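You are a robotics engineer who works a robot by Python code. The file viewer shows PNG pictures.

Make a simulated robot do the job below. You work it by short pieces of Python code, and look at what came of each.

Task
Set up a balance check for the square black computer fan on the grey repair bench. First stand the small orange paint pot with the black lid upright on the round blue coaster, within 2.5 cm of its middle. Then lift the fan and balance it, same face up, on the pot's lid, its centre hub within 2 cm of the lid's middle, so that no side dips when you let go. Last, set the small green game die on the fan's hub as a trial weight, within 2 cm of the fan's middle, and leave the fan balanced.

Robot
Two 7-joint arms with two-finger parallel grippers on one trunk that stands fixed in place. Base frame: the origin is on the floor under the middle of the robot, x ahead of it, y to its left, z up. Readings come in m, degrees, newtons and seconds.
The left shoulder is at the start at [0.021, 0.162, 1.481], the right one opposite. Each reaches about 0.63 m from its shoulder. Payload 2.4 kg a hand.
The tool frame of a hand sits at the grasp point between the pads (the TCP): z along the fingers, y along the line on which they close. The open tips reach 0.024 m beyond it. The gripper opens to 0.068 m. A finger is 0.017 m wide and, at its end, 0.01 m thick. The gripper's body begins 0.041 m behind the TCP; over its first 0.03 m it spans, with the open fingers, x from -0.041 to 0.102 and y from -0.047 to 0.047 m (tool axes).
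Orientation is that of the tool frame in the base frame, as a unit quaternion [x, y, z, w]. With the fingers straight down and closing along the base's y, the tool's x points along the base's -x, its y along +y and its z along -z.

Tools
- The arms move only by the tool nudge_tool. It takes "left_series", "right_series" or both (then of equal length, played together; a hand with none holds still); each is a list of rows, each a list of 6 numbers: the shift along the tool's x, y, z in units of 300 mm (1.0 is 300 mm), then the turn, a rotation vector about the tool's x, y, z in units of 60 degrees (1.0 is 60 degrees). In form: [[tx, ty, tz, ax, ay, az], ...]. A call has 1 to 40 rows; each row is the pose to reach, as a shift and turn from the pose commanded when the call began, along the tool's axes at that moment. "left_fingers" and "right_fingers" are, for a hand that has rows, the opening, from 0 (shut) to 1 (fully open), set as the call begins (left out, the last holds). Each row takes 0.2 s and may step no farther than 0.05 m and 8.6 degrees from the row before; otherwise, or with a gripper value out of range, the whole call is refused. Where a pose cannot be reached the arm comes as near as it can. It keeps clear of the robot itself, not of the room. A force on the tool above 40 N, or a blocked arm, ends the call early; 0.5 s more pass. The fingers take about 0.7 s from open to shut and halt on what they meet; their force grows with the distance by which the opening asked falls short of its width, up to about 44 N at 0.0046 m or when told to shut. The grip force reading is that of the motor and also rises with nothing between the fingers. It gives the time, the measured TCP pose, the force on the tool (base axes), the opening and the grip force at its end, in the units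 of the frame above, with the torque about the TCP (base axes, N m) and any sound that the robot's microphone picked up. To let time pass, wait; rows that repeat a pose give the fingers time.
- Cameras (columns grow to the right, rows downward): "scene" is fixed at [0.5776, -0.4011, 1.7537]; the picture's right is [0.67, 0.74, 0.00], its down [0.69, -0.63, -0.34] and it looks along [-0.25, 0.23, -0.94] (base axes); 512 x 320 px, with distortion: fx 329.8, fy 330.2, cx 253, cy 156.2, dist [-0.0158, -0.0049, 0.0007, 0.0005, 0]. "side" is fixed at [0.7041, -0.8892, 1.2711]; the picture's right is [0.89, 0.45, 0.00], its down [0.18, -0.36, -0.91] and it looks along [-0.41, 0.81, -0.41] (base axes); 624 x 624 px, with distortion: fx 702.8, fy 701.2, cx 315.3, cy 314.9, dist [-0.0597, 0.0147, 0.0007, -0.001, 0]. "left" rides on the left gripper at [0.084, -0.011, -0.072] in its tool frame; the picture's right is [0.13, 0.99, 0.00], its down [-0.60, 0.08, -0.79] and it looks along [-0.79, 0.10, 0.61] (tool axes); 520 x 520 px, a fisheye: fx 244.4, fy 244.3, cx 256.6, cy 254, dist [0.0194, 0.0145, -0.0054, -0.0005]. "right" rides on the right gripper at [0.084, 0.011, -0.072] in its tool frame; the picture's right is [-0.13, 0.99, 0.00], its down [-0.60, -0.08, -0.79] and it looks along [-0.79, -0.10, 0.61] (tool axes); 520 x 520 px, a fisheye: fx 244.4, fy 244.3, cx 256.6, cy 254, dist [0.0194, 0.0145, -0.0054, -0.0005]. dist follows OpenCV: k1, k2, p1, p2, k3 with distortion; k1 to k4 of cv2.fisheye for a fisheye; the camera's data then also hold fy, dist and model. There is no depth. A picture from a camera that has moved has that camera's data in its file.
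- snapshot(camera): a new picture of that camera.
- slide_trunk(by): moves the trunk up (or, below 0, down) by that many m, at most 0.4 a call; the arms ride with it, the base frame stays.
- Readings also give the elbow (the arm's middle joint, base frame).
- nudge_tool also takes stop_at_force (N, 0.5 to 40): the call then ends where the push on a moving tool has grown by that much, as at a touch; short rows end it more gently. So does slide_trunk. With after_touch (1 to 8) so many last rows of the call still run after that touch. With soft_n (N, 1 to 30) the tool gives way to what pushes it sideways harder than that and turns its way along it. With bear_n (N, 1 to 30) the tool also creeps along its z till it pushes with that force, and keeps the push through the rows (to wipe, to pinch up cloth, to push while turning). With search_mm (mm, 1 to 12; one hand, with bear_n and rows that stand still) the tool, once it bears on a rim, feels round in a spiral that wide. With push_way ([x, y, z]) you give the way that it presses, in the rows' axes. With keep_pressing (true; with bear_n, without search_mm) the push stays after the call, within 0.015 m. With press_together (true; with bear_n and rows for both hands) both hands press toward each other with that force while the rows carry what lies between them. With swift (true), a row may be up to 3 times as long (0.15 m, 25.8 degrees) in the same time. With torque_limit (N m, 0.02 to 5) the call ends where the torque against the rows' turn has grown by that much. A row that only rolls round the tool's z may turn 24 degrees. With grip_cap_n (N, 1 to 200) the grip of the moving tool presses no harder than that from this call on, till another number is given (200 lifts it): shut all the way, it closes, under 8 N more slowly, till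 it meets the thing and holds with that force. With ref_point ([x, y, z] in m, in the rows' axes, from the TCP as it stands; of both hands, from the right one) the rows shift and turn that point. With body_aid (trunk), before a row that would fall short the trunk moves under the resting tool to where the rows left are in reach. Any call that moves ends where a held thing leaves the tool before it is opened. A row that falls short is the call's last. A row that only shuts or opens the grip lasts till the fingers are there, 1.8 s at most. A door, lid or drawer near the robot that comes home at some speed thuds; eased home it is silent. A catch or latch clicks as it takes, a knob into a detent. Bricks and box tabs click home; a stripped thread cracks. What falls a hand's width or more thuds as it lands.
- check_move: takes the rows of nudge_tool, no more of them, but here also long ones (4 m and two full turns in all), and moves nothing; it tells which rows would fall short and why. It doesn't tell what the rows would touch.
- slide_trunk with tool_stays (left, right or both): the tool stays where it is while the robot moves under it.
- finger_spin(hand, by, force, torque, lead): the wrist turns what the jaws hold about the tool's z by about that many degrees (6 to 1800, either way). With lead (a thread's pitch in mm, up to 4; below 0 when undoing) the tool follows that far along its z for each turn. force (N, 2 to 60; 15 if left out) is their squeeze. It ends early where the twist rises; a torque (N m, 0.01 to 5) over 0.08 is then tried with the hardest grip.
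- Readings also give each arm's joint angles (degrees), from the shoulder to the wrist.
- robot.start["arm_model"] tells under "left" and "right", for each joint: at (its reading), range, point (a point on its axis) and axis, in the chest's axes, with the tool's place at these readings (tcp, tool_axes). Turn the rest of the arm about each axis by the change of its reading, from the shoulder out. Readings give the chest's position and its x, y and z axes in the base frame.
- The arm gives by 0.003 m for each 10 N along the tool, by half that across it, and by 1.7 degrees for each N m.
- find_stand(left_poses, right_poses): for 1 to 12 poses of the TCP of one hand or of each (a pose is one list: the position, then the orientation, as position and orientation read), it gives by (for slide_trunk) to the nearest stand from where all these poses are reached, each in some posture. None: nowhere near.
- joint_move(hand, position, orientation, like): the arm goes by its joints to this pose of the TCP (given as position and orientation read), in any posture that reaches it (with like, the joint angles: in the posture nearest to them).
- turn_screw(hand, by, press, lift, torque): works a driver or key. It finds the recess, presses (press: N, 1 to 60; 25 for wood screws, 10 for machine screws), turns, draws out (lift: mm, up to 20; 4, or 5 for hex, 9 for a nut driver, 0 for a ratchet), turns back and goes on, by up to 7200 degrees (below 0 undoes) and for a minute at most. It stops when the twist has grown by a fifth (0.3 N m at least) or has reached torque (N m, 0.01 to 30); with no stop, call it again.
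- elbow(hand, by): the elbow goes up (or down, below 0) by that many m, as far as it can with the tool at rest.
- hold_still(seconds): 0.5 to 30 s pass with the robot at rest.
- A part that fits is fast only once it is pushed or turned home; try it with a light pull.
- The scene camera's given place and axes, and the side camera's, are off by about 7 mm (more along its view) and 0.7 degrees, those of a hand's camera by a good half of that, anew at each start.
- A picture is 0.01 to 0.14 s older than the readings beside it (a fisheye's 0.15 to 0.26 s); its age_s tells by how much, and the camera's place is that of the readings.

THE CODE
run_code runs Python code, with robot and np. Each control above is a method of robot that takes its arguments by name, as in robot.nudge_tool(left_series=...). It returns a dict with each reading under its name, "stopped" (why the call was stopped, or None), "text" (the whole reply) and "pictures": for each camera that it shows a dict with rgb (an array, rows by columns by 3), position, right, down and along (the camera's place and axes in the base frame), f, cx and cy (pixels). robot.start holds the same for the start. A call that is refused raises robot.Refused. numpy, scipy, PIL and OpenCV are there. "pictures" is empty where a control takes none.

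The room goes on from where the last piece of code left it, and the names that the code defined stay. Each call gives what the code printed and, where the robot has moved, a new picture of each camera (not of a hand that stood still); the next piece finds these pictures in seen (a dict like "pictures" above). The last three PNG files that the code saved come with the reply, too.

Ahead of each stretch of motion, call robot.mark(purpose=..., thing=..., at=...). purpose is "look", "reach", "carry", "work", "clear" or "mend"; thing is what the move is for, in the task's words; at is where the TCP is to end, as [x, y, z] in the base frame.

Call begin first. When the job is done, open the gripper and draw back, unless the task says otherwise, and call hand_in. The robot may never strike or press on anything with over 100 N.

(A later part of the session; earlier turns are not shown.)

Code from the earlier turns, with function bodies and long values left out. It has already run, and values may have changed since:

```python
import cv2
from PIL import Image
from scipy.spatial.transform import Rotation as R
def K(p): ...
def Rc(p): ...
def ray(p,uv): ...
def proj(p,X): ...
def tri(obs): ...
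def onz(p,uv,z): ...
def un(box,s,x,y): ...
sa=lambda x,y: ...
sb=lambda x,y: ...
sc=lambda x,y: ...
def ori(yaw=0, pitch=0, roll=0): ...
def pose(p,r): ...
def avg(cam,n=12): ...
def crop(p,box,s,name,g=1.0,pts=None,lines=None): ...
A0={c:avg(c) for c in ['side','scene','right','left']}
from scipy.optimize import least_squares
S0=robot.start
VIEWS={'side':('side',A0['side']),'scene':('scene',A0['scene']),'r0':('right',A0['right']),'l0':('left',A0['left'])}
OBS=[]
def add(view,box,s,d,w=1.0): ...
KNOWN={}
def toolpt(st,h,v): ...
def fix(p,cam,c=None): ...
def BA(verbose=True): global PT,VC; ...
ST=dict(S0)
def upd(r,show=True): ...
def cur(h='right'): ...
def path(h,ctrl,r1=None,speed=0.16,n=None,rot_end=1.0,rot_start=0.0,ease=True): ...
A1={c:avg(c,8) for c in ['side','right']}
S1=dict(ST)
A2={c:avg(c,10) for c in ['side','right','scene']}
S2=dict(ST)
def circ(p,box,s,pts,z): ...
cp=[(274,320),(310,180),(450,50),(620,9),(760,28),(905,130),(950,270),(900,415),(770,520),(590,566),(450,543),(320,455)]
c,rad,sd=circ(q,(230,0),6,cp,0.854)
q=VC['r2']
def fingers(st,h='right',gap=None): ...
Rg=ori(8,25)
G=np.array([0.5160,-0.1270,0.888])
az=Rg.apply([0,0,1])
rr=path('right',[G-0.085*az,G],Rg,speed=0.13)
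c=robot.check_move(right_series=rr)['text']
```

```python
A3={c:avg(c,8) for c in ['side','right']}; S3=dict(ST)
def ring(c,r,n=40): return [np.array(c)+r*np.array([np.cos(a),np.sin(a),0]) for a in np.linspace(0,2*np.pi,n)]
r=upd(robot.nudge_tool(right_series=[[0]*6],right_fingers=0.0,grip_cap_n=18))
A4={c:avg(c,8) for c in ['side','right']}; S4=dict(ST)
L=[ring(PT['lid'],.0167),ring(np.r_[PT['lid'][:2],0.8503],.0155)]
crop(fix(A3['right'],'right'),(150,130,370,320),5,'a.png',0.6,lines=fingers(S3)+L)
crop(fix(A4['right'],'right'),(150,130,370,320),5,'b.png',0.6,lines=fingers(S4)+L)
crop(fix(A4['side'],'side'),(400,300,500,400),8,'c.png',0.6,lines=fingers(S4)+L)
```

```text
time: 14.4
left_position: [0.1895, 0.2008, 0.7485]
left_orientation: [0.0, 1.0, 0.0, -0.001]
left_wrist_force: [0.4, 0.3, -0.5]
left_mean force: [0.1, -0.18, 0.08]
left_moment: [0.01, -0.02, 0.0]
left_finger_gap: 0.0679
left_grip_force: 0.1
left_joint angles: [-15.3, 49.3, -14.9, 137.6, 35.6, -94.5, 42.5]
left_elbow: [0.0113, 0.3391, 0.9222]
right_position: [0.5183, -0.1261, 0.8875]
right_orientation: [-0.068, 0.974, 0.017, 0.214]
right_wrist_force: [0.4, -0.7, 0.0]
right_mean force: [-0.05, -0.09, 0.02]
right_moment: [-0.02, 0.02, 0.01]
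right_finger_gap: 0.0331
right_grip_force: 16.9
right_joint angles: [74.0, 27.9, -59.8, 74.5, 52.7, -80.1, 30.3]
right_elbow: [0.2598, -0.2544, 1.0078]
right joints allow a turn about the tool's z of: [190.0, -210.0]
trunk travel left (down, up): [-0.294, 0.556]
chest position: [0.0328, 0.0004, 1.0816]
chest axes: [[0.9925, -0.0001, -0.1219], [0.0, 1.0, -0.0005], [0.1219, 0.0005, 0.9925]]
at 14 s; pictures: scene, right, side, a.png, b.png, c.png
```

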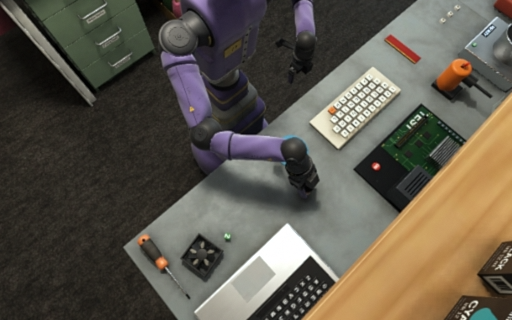

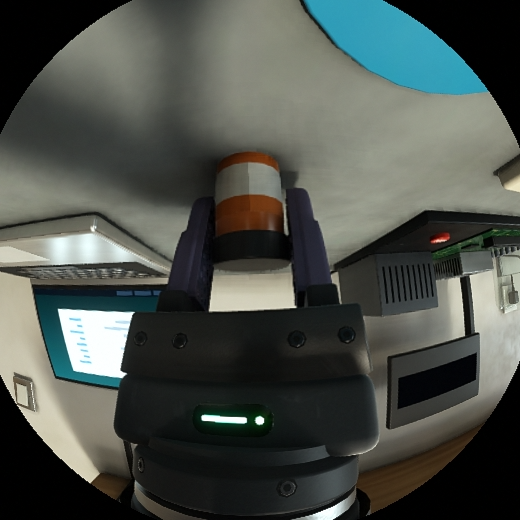

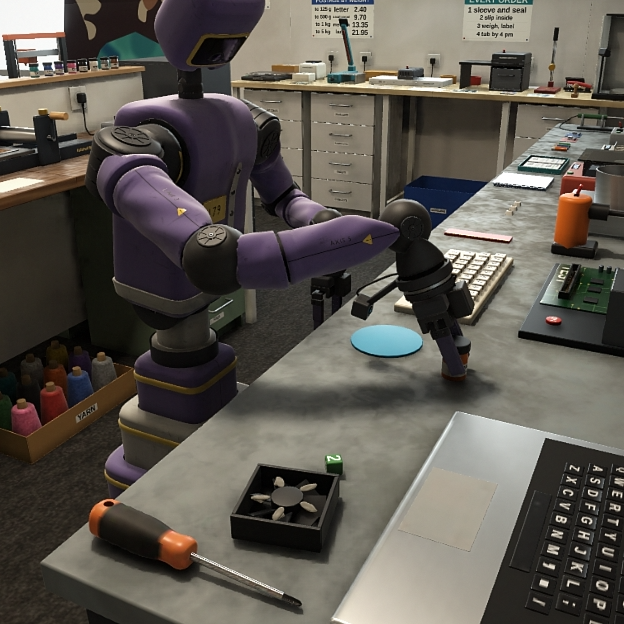

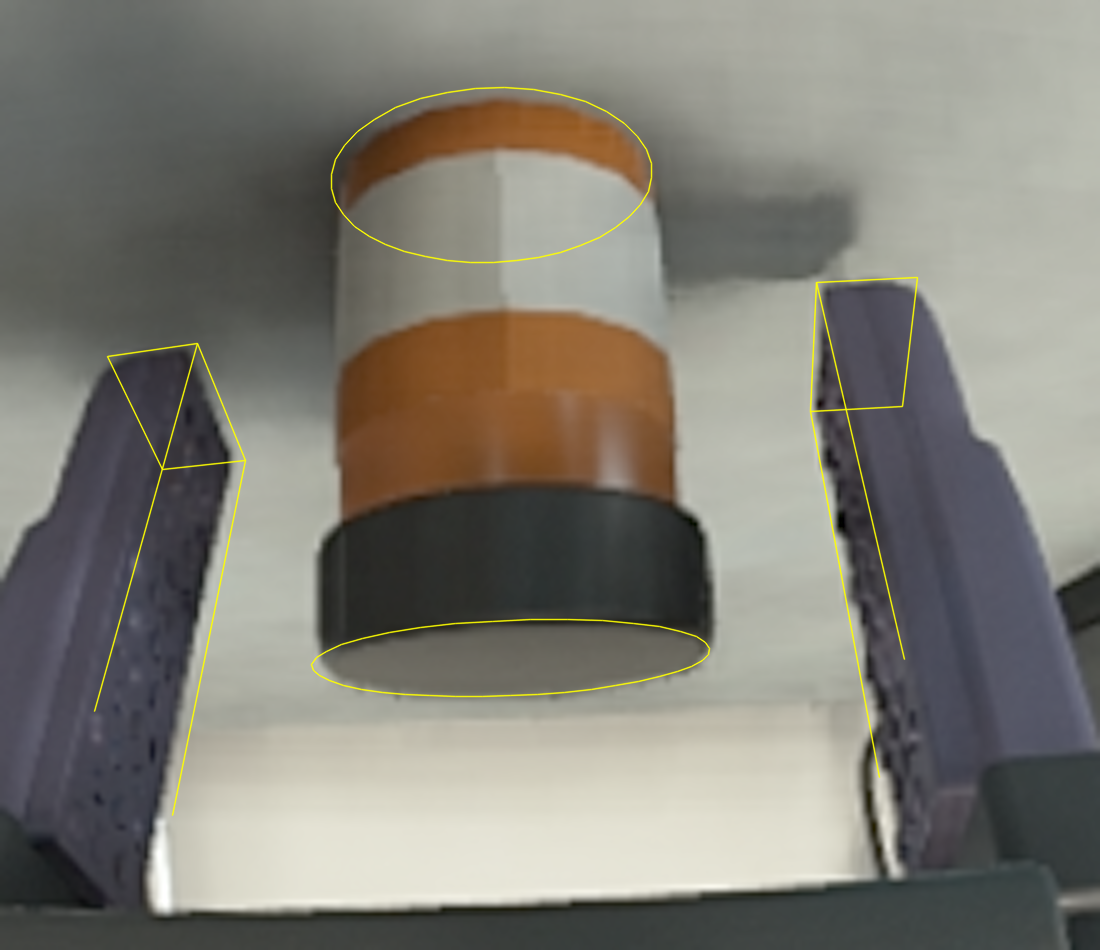

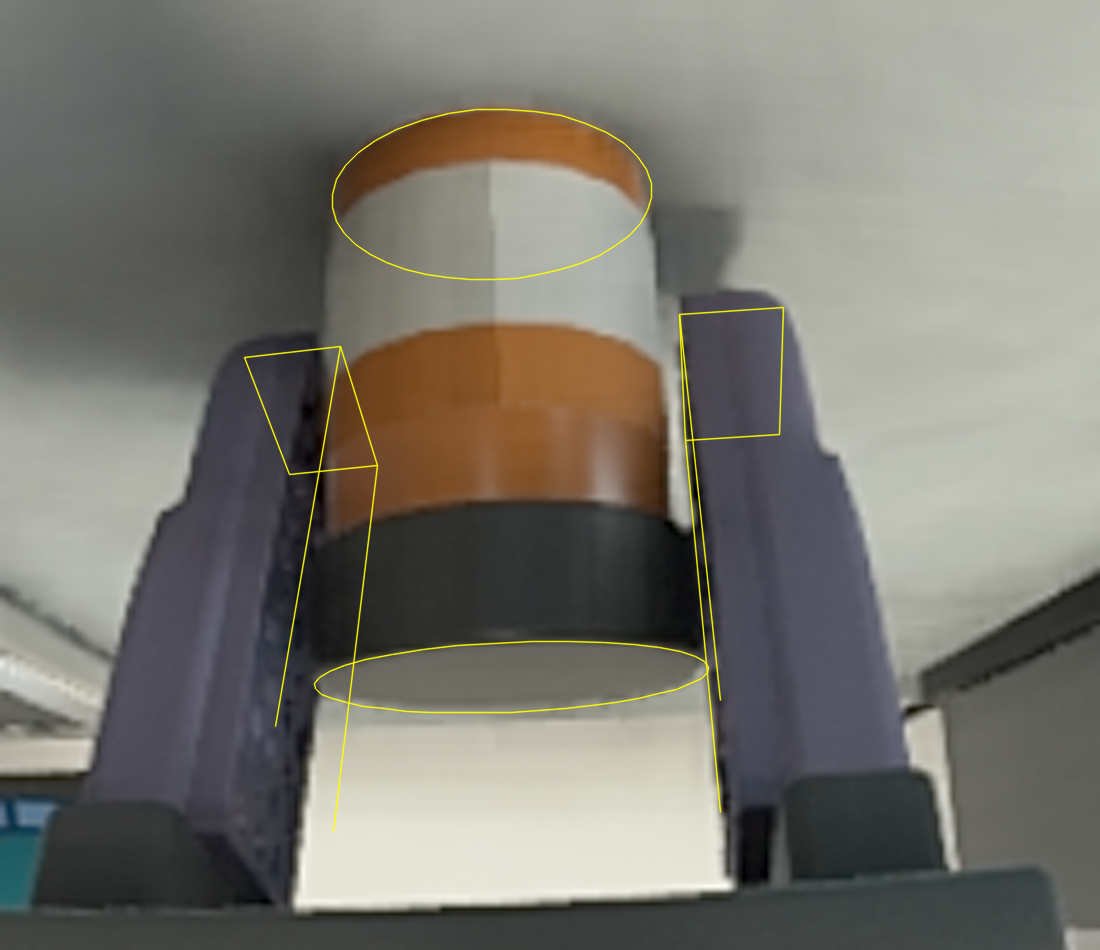

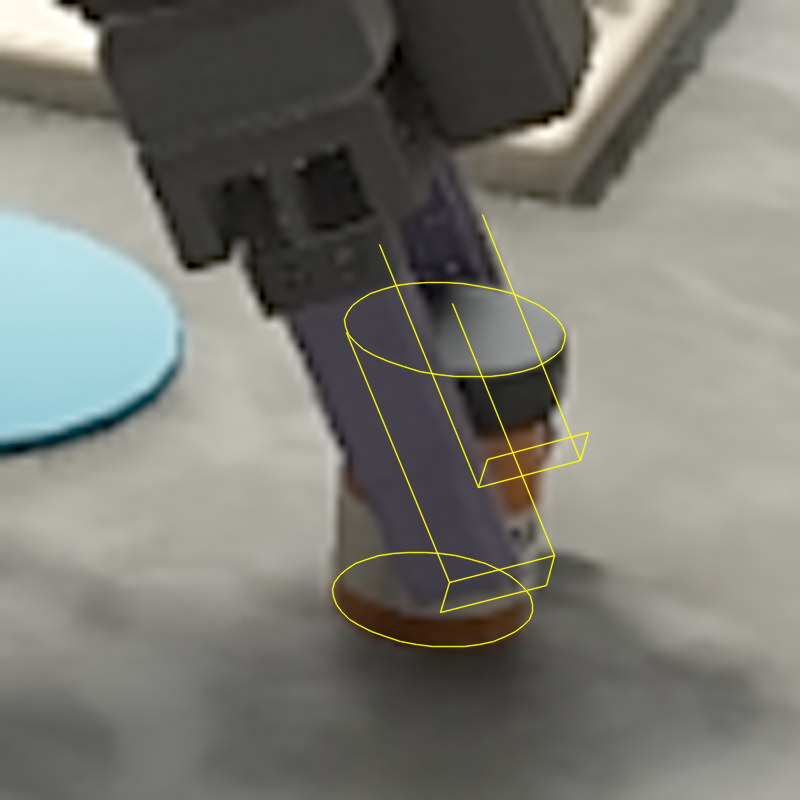

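```python
p0,r0=cur(); d=np.r_[(PT['coaster']-PT['lid'])[:2],0.003]; T=p0+d
rr=path('right',[p0+[0,0,0.04],T+[0,0,0.04],T+[0,0,0.007]],speed=0.12)
c=robot.check_move(right_series=rr)['text']; print(len(rr),c,T)
if c.startswith('every'):
    robot.mark(purpose="carry",thing="small orange paint pot",at=T.tolist())
    r=upd(robot.nudge_tool(right_series=rr))
    A5={c:avg(c,8) for c in ['side','right']}; S5=dict(ST)
    L=[ring(PT['coaster'],.0495),ring(PT['coaster'],.0155)]
    crop(fix(A5['right'],'right'),(100,60,420,320),3,'a.png',0.6,lines=fingers(S5)+L)
    crop(fix(A5['side'],'side'),(335,265,435,365),8,'b.png',0.6,lines=fingers(S5)+L)
```

```text
11 every row is in reach [ 0.4081023  -0.07288199  0.8905    ]
time: 16.9
left_position: [0.1895, 0.2008, 0.7484]
left_orientation: [0.0, 1.0, 0.0, -0.001]
left_wrist_force: [-0.6, -0.4, 0.2]
left_moment: [0.04, -0.01, 0.0]
left_finger_gap: 0.0679
left_grip_force: 0.1
left_joint angles: [-15.2, 49.3, -15.0, 137.6, 35.6, -94.6, 42.4]
left_elbow: [0.0125, 0.3389, 0.9213]
right_position: [0.407, -0.0732, 0.8982]
right_orientation: [-0.068, 0.974, 0.016, 0.214]
right_wrist_force: [0.6, -0.1, -0.1]
right_moment: [0.0, 0.01, 0.0]
right_finger_gap: 0.0331
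right_grip_force: 16.3
right_joint angles: [66.7, 33.2, -60.7, 113.3, 48.5, -96.6, 57.1]
right_elbow: [0.2402, -0.2746, 0.9836]
right joints allow a turn about the tool's z of: [140.0, -250.0]
trunk travel left (down, up): [-0.294, 0.556]
chest position: [0.0323, 0.0005, 1.0816]
chest axes: [[0.9926, -0.0001, -0.1215], [0.0, 1.0, -0.0006], [0.1215, 0.0006, 0.9926]]
at 17 s; pictures: scene, right, side, a.png, b.png
```

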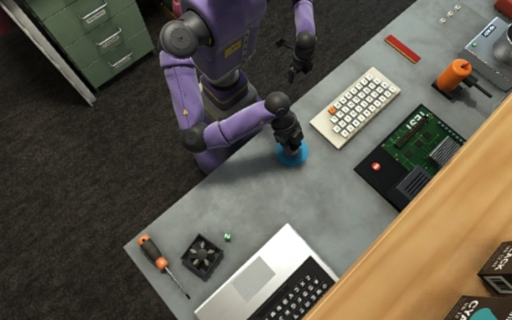

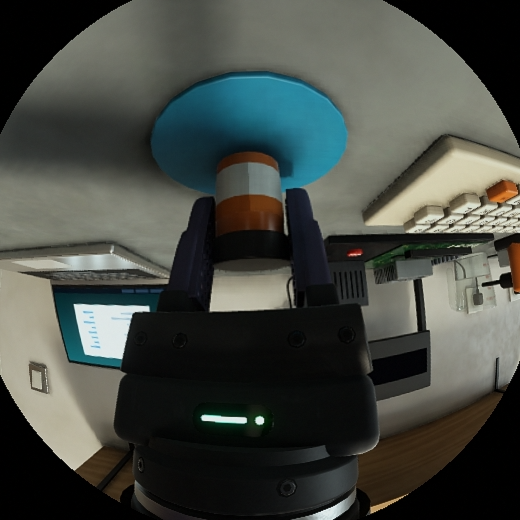

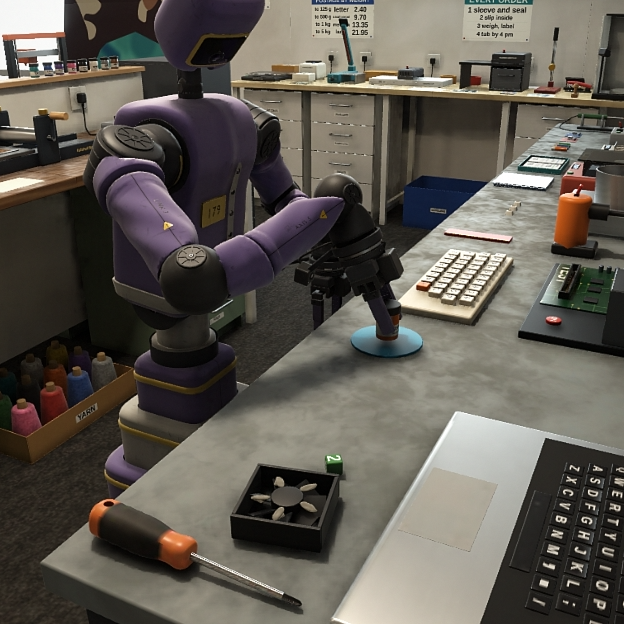

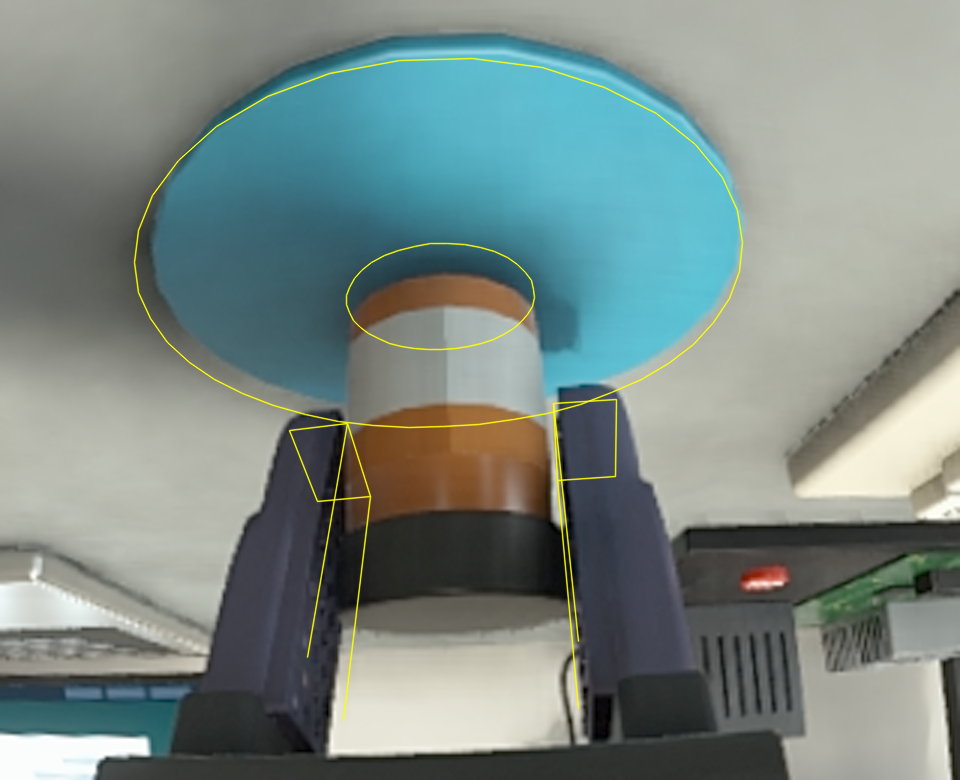

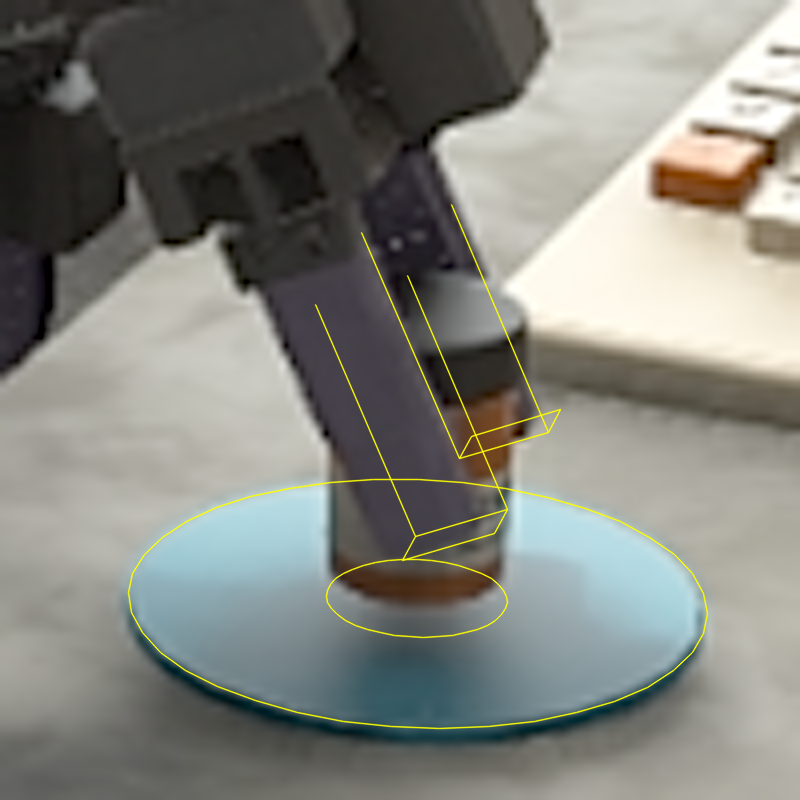

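```python
p0,r0=cur()
rr=path('right',[p0+[0,0,-0.0095]],n=7,ease=False)
r=upd(robot.nudge_tool(right_series=rr,stop_at_force=2.0))
for A,S in [(A0,S0),(A1,S1),(A2,S2),(A3,S3),(A4,S4),(A5,S5)]:
    p=A['right'];Rt=R.from_quat(S['right_orientation'])
    print(Rt.inv().apply(p['position']-np.array(S['right_position'])).round(4),(Rt.inv()*R.from_matrix(Rc(p))).as_euler('xyz',degrees=True).round(2))
A6={c:avg(c,8) for c in ['side','right']}; S6=dict(ST)
crop(fix(A6['side'],'side'),(335,265,435,365),8,'b.png',0.6,lines=L)
```

```text
time: 18.8
left_position: [0.1895, 0.2008, 0.7484]
left_orientation: [0.0, 1.0, 0.0, -0.001]
left_wrist_force: [-0.3, 0.0, 0.6]
left_moment: [0.01, 0.01, 0.03]
left_finger_gap: 0.0679
left_grip_force: 0.1
left_joint angles: [-15.2, 49.2, -15.0, 137.5, 35.6, -94.6, 42.4]
left_elbow: [0.0125, 0.3389, 0.9213]
right_position: [0.4064, -0.0728, 0.891]
right_orientation: [-0.068, 0.974, 0.017, 0.214]
right_wrist_force: [-0.4, -0.3, -0.8]
right_moment: [0.01, -0.03, 0.01]
right_finger_gap: 0.0331
right_grip_force: 15.4
right_joint angles: [65.8, 33.3, -61.1, 113.0, 47.7, -95.7, 57.0]
right_elbow: [0.2358, -0.2733, 0.9788]
right joints allow a turn about the tool's z of: [150.0, -250.0]
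trunk travel left (down, up): [-0.294, 0.555]
chest position: [0.0322, 0.0005, 1.0816]
chest axes: [[0.9926, -0.0001, -0.1214], [0.0, 1.0, -0.0006], [0.1214, 0.0006, 0.9926]]
stopped in row 7 (right hand): the force on the tool changed by as much as was asked; the commanded pose now lies on the row's line, as far along as the tool got
[ 0.0842  0.0111 -0.0728] [-52.57   0.15  97.31]
[ 0.0836  0.0111 -0.0706] [-5.238e+01  4.000e-02  9.744e+01]
[ 0.0838  0.01   -0.0718] [-5.229e+01  9.000e-02  9.741e+01]
[ 0.084   0.0111 -0.073 ] [-5.257e+01  2.000e-02  9.739e+01]
[ 0.0857  0.0104 -0.072 ] [-52.55  -0.11  97.31]
[ 0.0852  0.0109 -0.0699] [-5.253e+01  7.000e-02  9.735e+01]
at 19 s; pictures: scene, right, side, b.png
```

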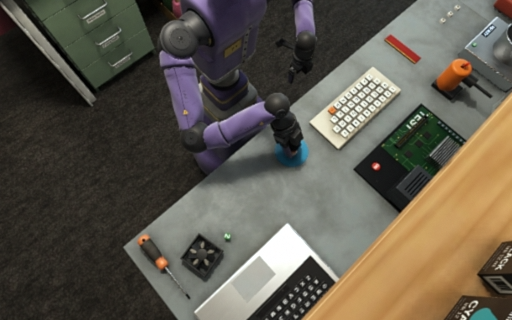

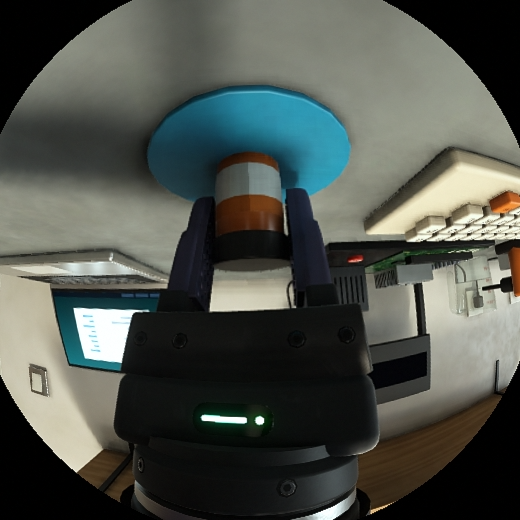

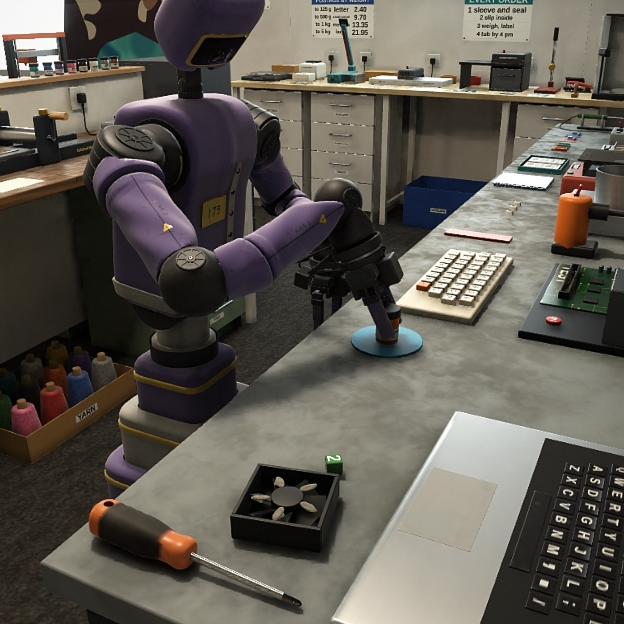

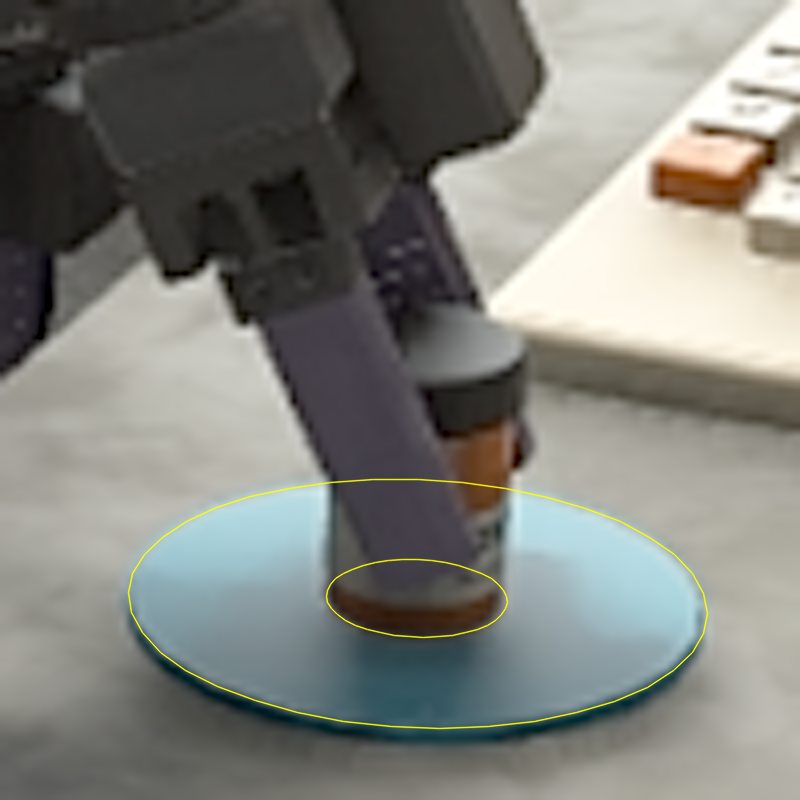

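```python
CT_p=np.array([0.0843,0.0108,-0.0718]); CT_r=R.from_euler('xyz',[-52.48,0.04,97.37],degrees=True)
def handcam(p,S):
    q=dict(p);Rt=R.from_quat(S['right_orientation'])
    q['position']=0.8*(np.array(S['right_position'])+Rt.apply(CT_p))+0.2*np.array(p['position'])
    M=R.concatenate([Rt*CT_r,R.from_matrix(Rc(p))]).mean().as_matrix()
    q['right'],q['down'],q['along']=M.T; return q
VIEWS['r0']=('right',handcam(A0['right'],S0));VIEWS['r2']=('right',handcam(A2['right'],S2))
VIEWS['r3']=('right',handcam(A3['right'],S3))
add('r3',(150,130),5,dict(lid=(517,662)),0.5)
for n,S,box,s,uv in [('s2',S2,(270,150),7,(630,806)),('s4',S4,(400,300),8,(465,592)),('s5',S5,(335,265),8,(428,547)),('s6',S6,(335,265),8,(425,579))]:
    KNOWN[n]=toolpt(S,'right',[0,-S['right_finger_gap']/2-0.0095,0.0235]); add('side',box,s,{n:uv},0.6)
KNOWN['s2b']=toolpt(S2,'right',[0,.034,.024]); add('side',(270,150),7,dict(s2b=(740,672)),0.6)
BA()
Cn=np.array([PT[k] for k in ['fNWt','fNEt','fSEt','fSWt']]); FC=Cn.mean(0)
e=(Cn[1]-Cn[0]+Cn[2]-Cn[3])/2; n_=(Cn[0]-Cn[3]+Cn[1]-Cn[2])/2
FY=(np.degrees(np.arctan2(e[1],e[0]))+np.degrees(np.arctan2(n_[1],n_[0]))-90)/2
print(FC,FY,np.linalg.norm(e),np.linalg.norm(n_))
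def fanpt(v,C=None,Y=None): return (FC if C is None else C)+R.from_euler('z',FY if Y is None else Y,degrees=True).apply(v)
ob={0:(672,268),1:(400,268),2:(222,392),3:(207,550),5:(780,578)}
def rs(x): return np.concatenate([proj(VC['side'],fanpt([x[0]*np.cos(x[2]+k*2*np.pi/7),x[0]*np.sin(x[2]+k*2*np.pi/7),x[1]]))[0]-un((222,445),8,*uv) for k,uv in ob.items()])
s=least_squares(rs,[.033,-.005,1.2]); print(s.x,np.degrees(s.x[2]),s.fun.round(1))
def rect(p,C,Y,z,half=0.06,N=900,g=0.5):
    u=np.linspace(-half,half,N);X,Yy=np.meshgrid(u,-u)
    W=fanpt(np.c_[X.ravel(),Yy.ravel(),np.full(N*N,z)],C,Y)
    m=proj(p,W).astype(np.float32).reshape(N,N,2)
    a=cv2.remap(p.get('f32',p['rgb']).astype(np.float32),m[...,0],m[...,1],cv2.INTER_CUBIC)
    return np.ascontiguousarray((255*(np.clip(a,0,255)/255)**g).astype(np.uint8))
Image.fromarray(rect(VC['side'],FC,FY,0)).save('a.png')
Image.fromarray(rect(VC['scene'],FC,FY,0)).save('b.png')
```

```text
side rms 0.31 {'l0b': [-1.0, -0.3], 's4': [0.9, 0.4]}
scene rms 0.27 {}
r0 rms 0.47 {'r0a': [0.8, -1.4], 'r0b': [-1.8, -0.8]}
l0 rms 0.64 {'fNEt': [0.9, 0.5], 'fSEt': [-0.4, 0.9], 'l0b': [-1.7, -3.0]}
r2 rms 0.17 {}
r3 rms 0.31 {}
side [  0.4   2.4 -11.2] [0.47 0.39 0.27]
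scene [-0.2  1.  -7.9] [ 0.03  0.96 -0.11]
right [ 2.8 -0.1  5.1] [-0.37  0.03 -0.42]
left [-5.  -3.1 -4.3] [-0.35  0.02 -0.03]
bc [ 0.3016 -0.5989  0.8489]
coaster [ 0.4086 -0.0724  0.8532]
die [ 0.4686 -0.3749  0.866 ]
fNEt [ 0.4895 -0.4074  0.8747]
fNWb [ 0.4124 -0.4245  0.8523]
fNWt [ 0.4133 -0.4262  0.8745]
fSEt [ 0.5071 -0.4836  0.8747]
fSWt [ 0.4296 -0.5008  0.8743]
hole [ 0.3322 -0.5426  0.8817]
hub [ 0.4589 -0.4531  0.8718]
k0 [0.4793 0.0762 0.8738]
kNW [0.3798 0.33   0.8599]
kP [0.4537 0.0695 0.8731]
kSE [0.4993 0.0305 0.8615]
kSW [0.3803 0.0306 0.8608]
lid [ 0.5192 -0.1258  0.8975]
okey [0.4012 0.1054 0.8727]
ramNE [0.4648 0.4839 0.8548]
ramNW [0.3331 0.4836 0.8537]
red [0.6089 0.0689 0.8671]
tNE [ 0.6245 -0.3462  0.8668]
tNW [ 0.5621 -0.3457  0.8665]
tSE [ 0.6247 -0.4456  0.8669]
tSW [ 0.562  -0.4448  0.8658]
[ 0.45986995 -0.45450301  0.87456865] 12.941248948826384 0.07894771273273374 0.07728446735557544
[ 0.03720421 -0.00578924  1.31159938] 75.14910874315211 [ 1.3 -0.7  1.1 -1.6 -1.4 -0.9  3.9  2.3 -0.9  0.7]
at 19 s; pictures: a.png, b.png
```

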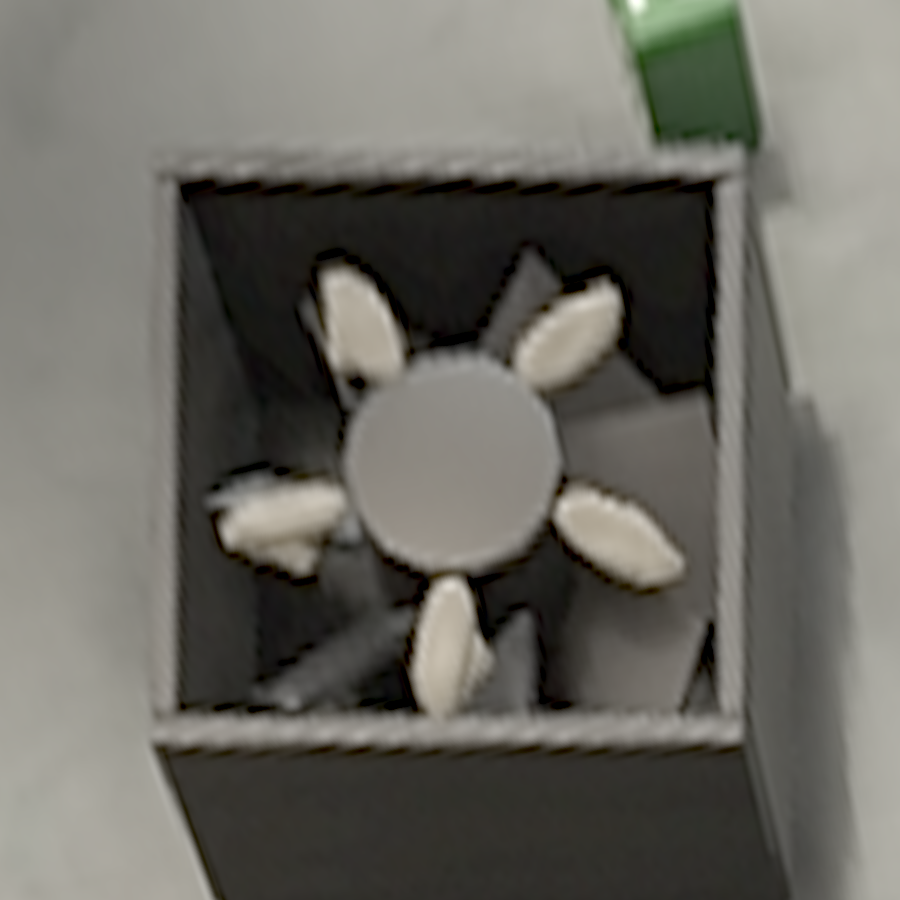

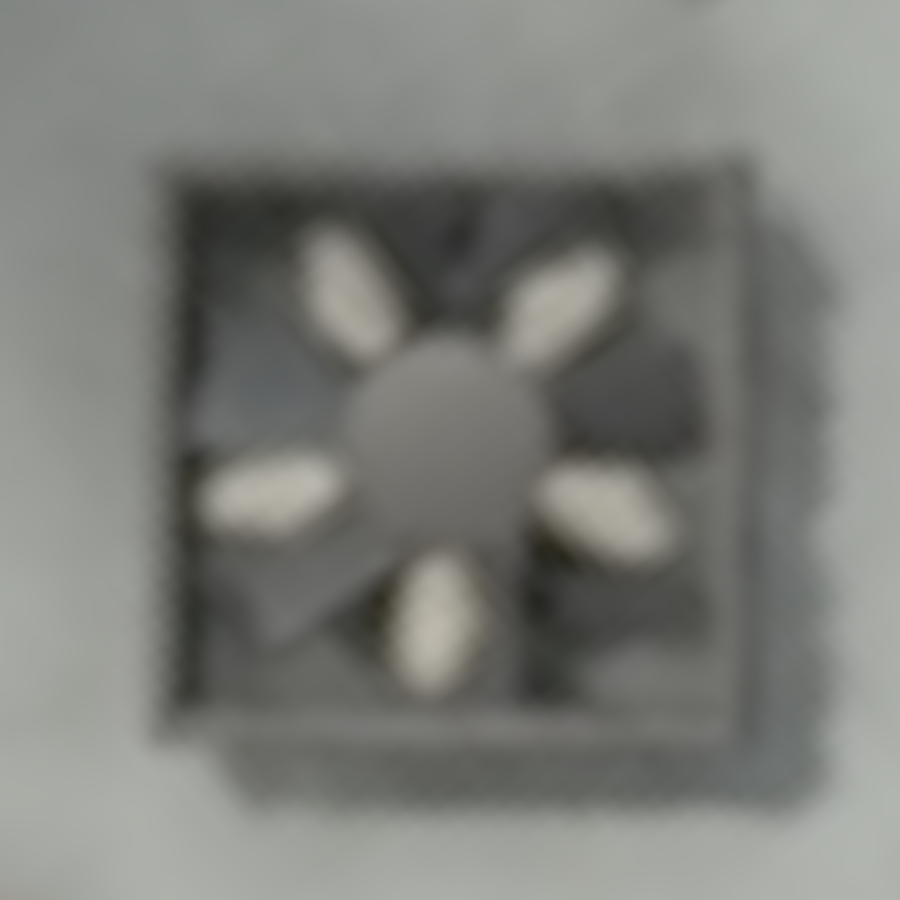

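```python
PITCH=22
def fan_grasp(depth=0.0105,xc=-0.008):
    Rf=ori(FY,PITCH)
    low=fanpt([xc,0.0375,-depth])
    return low-Rf.apply([0.0085,0,0.024]),Rf
GF,Rf=fan_grasp(); print(GF)
p0,r0=cur(); az=r0.apply([0,0,1]); E=p0+[-0.008,-0.002,0.058]
robot.mark(purpose="clear",thing="small orange paint pot",at=E.tolist())
r=upd(robot.nudge_tool(right_series=[[0]*6]+path('right',[E],speed=0.12),right_fingers=0.8),False); print(r['stopped'],r['right_position'])
A7={c:avg(c,8) for c in ['side','right']}; S7=dict(ST)
PRE=GF+[0,0,0.03]-0.012*Rf.apply([0,0,1])
rr=path('right',[E+[0.0,-0.06,0.02],PRE+[-0.01,0.02,0.04],PRE],Rf,speed=0.2)
c=robot.check_move(right_series=rr)['text']; print(len(rr),c)
if c.startswith('every') and r['stopped'] is None:
    robot.mark(purpose="reach",thing="square black computer fan",at=GF.tolist())
    r=upd(robot.nudge_tool(right_series=rr,right_fingers=0.18))
    A8={c:avg(c,12) for c in ['side','right','scene']}; S8=dict(ST)
    h=0.039;FL=[[fanpt(v) for v in [(-h,-h,0),(h,-h,0),(h,h,0),(-h,h,0),(-h,-h,0)]]]
    crop(fix(handcam(A8['right'],S8),'right'),(90,70,350,270),5,'a.png',0.5,lines=fingers(S8),pts=[PT[k] for k in ['fNWt','fNEt','fSEt','fSWt','hub','die','fNWb']])
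    crop(fix(A8['side'],'side'),(222,385,362,560),6,'b.png',0.6,lines=fingers(S8))
    crop(fix(A8['side'],'side'),(335,275,435,365),8,'c.png',0.7)
```

```text
[ 0.44259364 -0.41999559  0.88950522]
None [0.3982, -0.0765, 0.9496]
14 every row is in reach
time: 24.4
left_position: [0.1892, 0.2001, 0.7493]
left_orientation: [0.0, 1.0, 0.001, -0.001]
left_wrist_force: [-0.3, -0.1, -0.1]
left_moment: [-0.03, 0.0, 0.0]
left_finger_gap: 0.0679
left_grip_force: 0.0
left_joint angles: [-15.1, 49.3, -14.9, 137.7, 35.8, -94.7, 42.5]
left_elbow: [0.0094, 0.34, 0.919]
right_position: [0.4388, -0.4205, 0.929]
right_orientation: [-0.11, 0.975, 0.023, 0.19]
right_wrist_force: [0.0, 0.3, 0.2]
right_moment: [-0.01, -0.01, -0.01]
right_finger_gap: 0.0118
right_grip_force: 0.0
right_joint angles: [71.4, 64.6, -45.3, 60.8, 78.5, -82.4, -22.8]
right_elbow: [0.1666, -0.3681, 1.0432]
right joints allow a turn about the tool's z of: [200.0, -150.0]
trunk travel left (down, up): [-0.294, 0.555]
chest position: [0.0341, -0.0018, 1.0812]
chest axes: [[0.9926, 0.0001, -0.1216], [0.0, 1.0, 0.001], [0.1216, -0.001, 0.9926]]
at 24 s; pictures: scene, right, side, a.png, b.png, c.png
```

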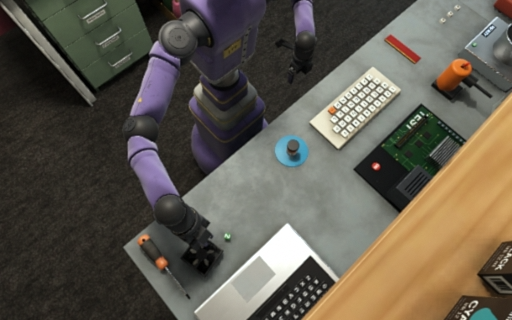

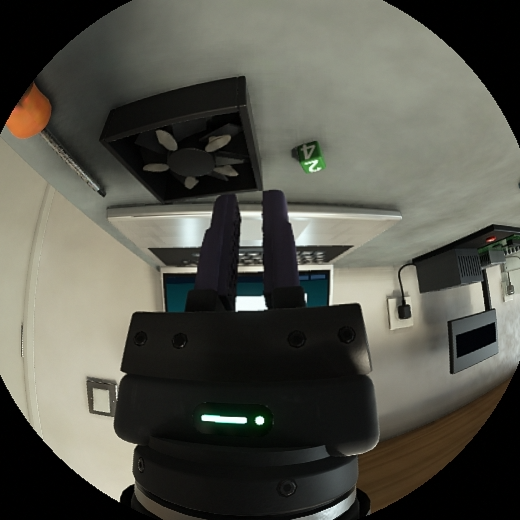

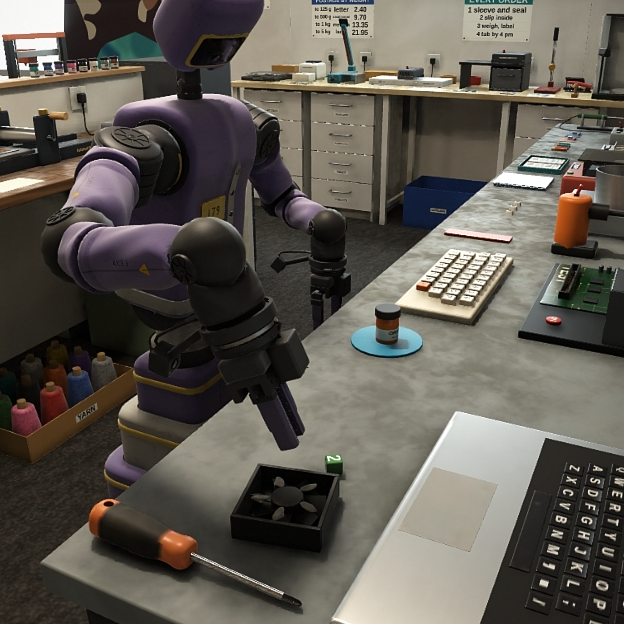

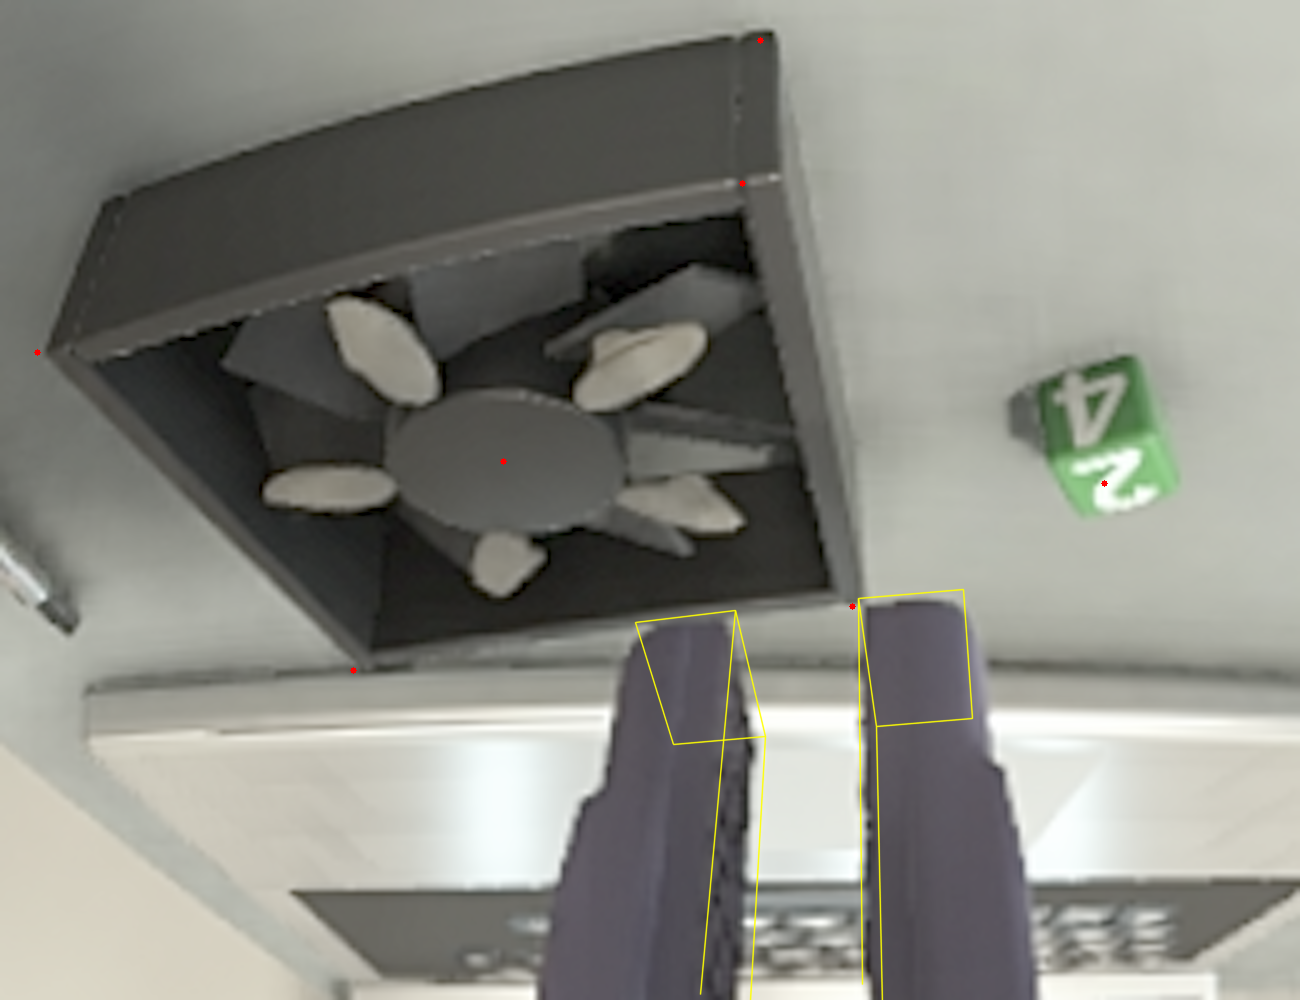

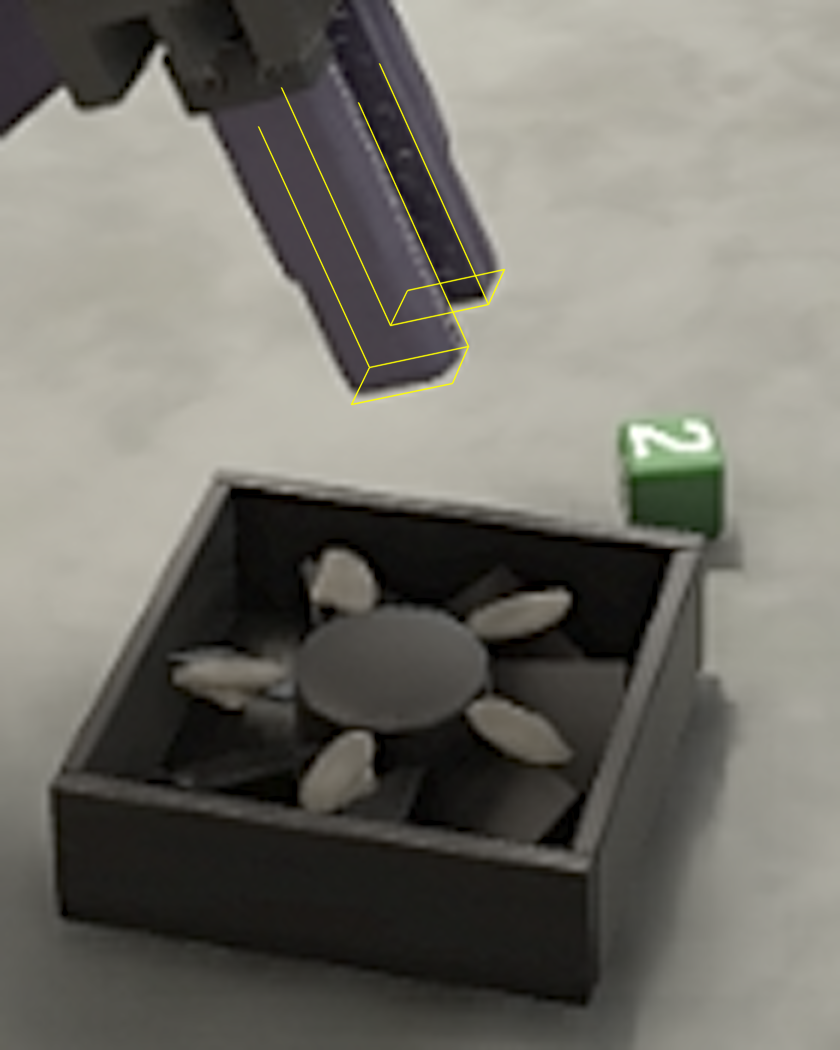

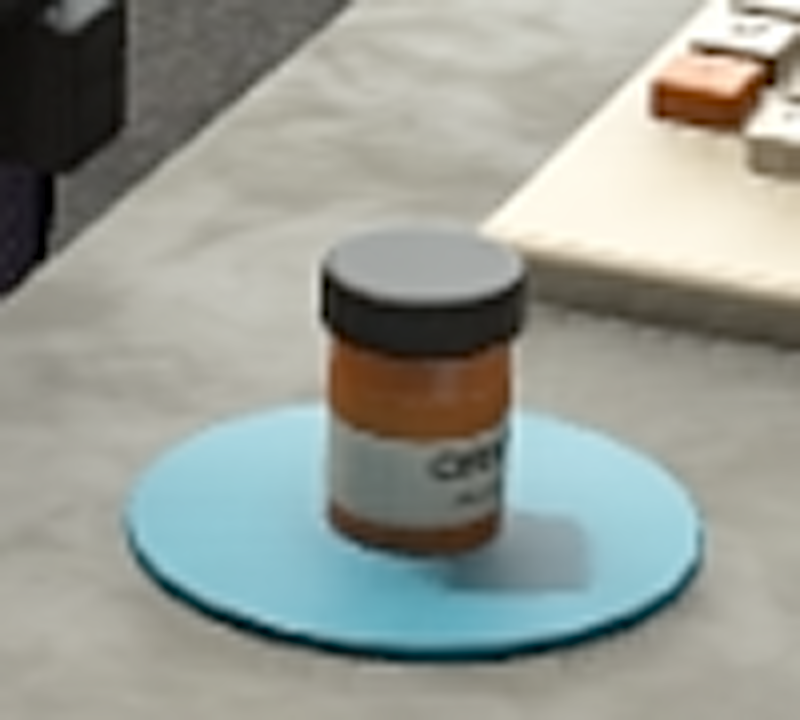

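```python
VIEWS['r8']=('right',handcam(A8['right'],S8))
OBS[:]=[o for o in OBS if not (o[0]=='scene' and o[1].startswith('f')) and not (o[0]=='side' and o[1]=='fNWt')]
add('side',(222,385),6,dict(fNWt=(218,469)))
add('r8',(90,70),5,dict(fNWb=(777,30),fNWt=(781,177),fSWt=(46,353),fSWb=(105,201),fSEt=(361,671),fNEt=(858,602),hub=(507,464),die=(1115,484)),0.7)
add('side',(335,275),8,dict(lid2=(425,265)))
KNOWN['s8']=toolpt(S8,'right',[0,-S8['right_finger_gap']/2-0.0095,0.0235]); add('side',(222,385),6,dict(s8=(400,388)),0.5)
crop(A8['scene'],(270,128,315,173),16,'a.png',0.8)
crop(A7['right'],(160,0,360,200),5,'b.png',0.6)
BA()
def fanfit(obs,x0,free_size=False):
    # obs: (camera, name, uv); x: centre of top, rotvec, half, height, hub depth
    def model(x):
        h,H,hd=x[6:9] if free_size else FS
        return dict(fNWt=(-h,h,0),fNEt=(h,h,0),fSEt=(h,-h,0),fSWt=(-h,-h,0),fNWb=(-h,h,-H),fNEb=(h,h,-H),fSEb=(h,-h,-H),fSWb=(-h,-h,-H),hub=(0,0,-hd))
    def rs(x):
        m=model(x);Rr=R.from_rotvec(x[3:6])
        return np.concatenate([proj(p,x[:3]+Rr.apply(m[k]))[0]-uv for p,k,uv in obs])
    s=least_squares(rs,x0,x_scale=0.01); return s.x,s.fun
ob=[(VC[v],k,uv) for v,k,uv,w in OBS if v in('side','r8') and (k[0]=='f' or k=='hub')]
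x,f=fanfit(ob,np.r_[FC,0,0,np.radians(FY),.04,.025,.002],True); print(x.round(4),np.degrees(x[3:6]).round(2),f.round(1))
```

```text
side rms 0.32 {'l0b': [-1.0, -0.4], 's4': [1.0, 0.5]}
scene rms 0.2 {}
r0 rms 0.44 {'r0a': [1.0, -1.3], 'r0b': [-1.4, -0.7]}
l0 rms 0.61 {'fNEt': [0.8, 0.4], 'fSEt': [-0.3, 0.9], 'l0b': [-1.7, -2.8]}
r2 rms 0.18 {}
r3 rms 0.38 {}
r8 rms 0.22 {}
side [  0.6   2.5 -10.6] [0.48 0.39 0.28]
scene [-0.3  1.7 -7.6] [ 0.06  0.96 -0.14]
right [ 2.4 -0.2  5.1] [-0.36  0.06 -0.39]
left [-5.  -3.2 -4.3] [-0.36  0.03 -0.02]
bc [ 0.3017 -0.5986  0.8489]
coaster [ 0.4086 -0.0725  0.8533]
die [ 0.4684 -0.3746  0.866 ]
fNEt [ 0.4891 -0.4073  0.8746]
fNWb [ 0.4111 -0.4239  0.8525]
fNWt [ 0.4122 -0.4239  0.8745]
fSEt [ 0.5069 -0.483   0.8746]
fSWb [ 0.4298 -0.5007  0.8502]
fSWt [ 0.4296 -0.5006  0.8744]
hole [ 0.3323 -0.5423  0.8818]
hub [ 0.459  -0.4534  0.8722]
k0 [0.4792 0.0762 0.8739]
kNW [0.3797 0.3298 0.86  ]
kP [0.4536 0.0695 0.8731]
kSE [0.4992 0.0305 0.8616]
kSW [0.3802 0.0306 0.8608]
lid [ 0.5191 -0.126   0.8976]
okey [0.4011 0.1054 0.8728]
ramNE [0.4646 0.4838 0.8549]
ramNW [0.333  0.4835 0.8539]
red [0.6088 0.0689 0.8671]
tNE [ 0.6244 -0.346   0.8668]
tNW [ 0.562  -0.3456  0.8665]
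tSE [ 0.6246 -0.4453  0.8669]
tSW [ 0.5619 -0.4445  0.8658]
[ 0.4595 -0.4536  0.8744 -0.0024 -0.0036  0.2214  0.0394  0.0243  0.0025] [-0.14 -0.21 12.69] [-0.1 -0.  -0.7  0.1  0.4  0.   0.2  0.5  0.2 -0.1 -0.4 -0.   0.5  0.1
 -0.3  0.  -0.  -0.2 -0.   0.2 -0.1 -0.1 -0.4 -0.4  1.3  0.4 -0.   0.4]
at 24 s; pictures: a.png, b.png
```

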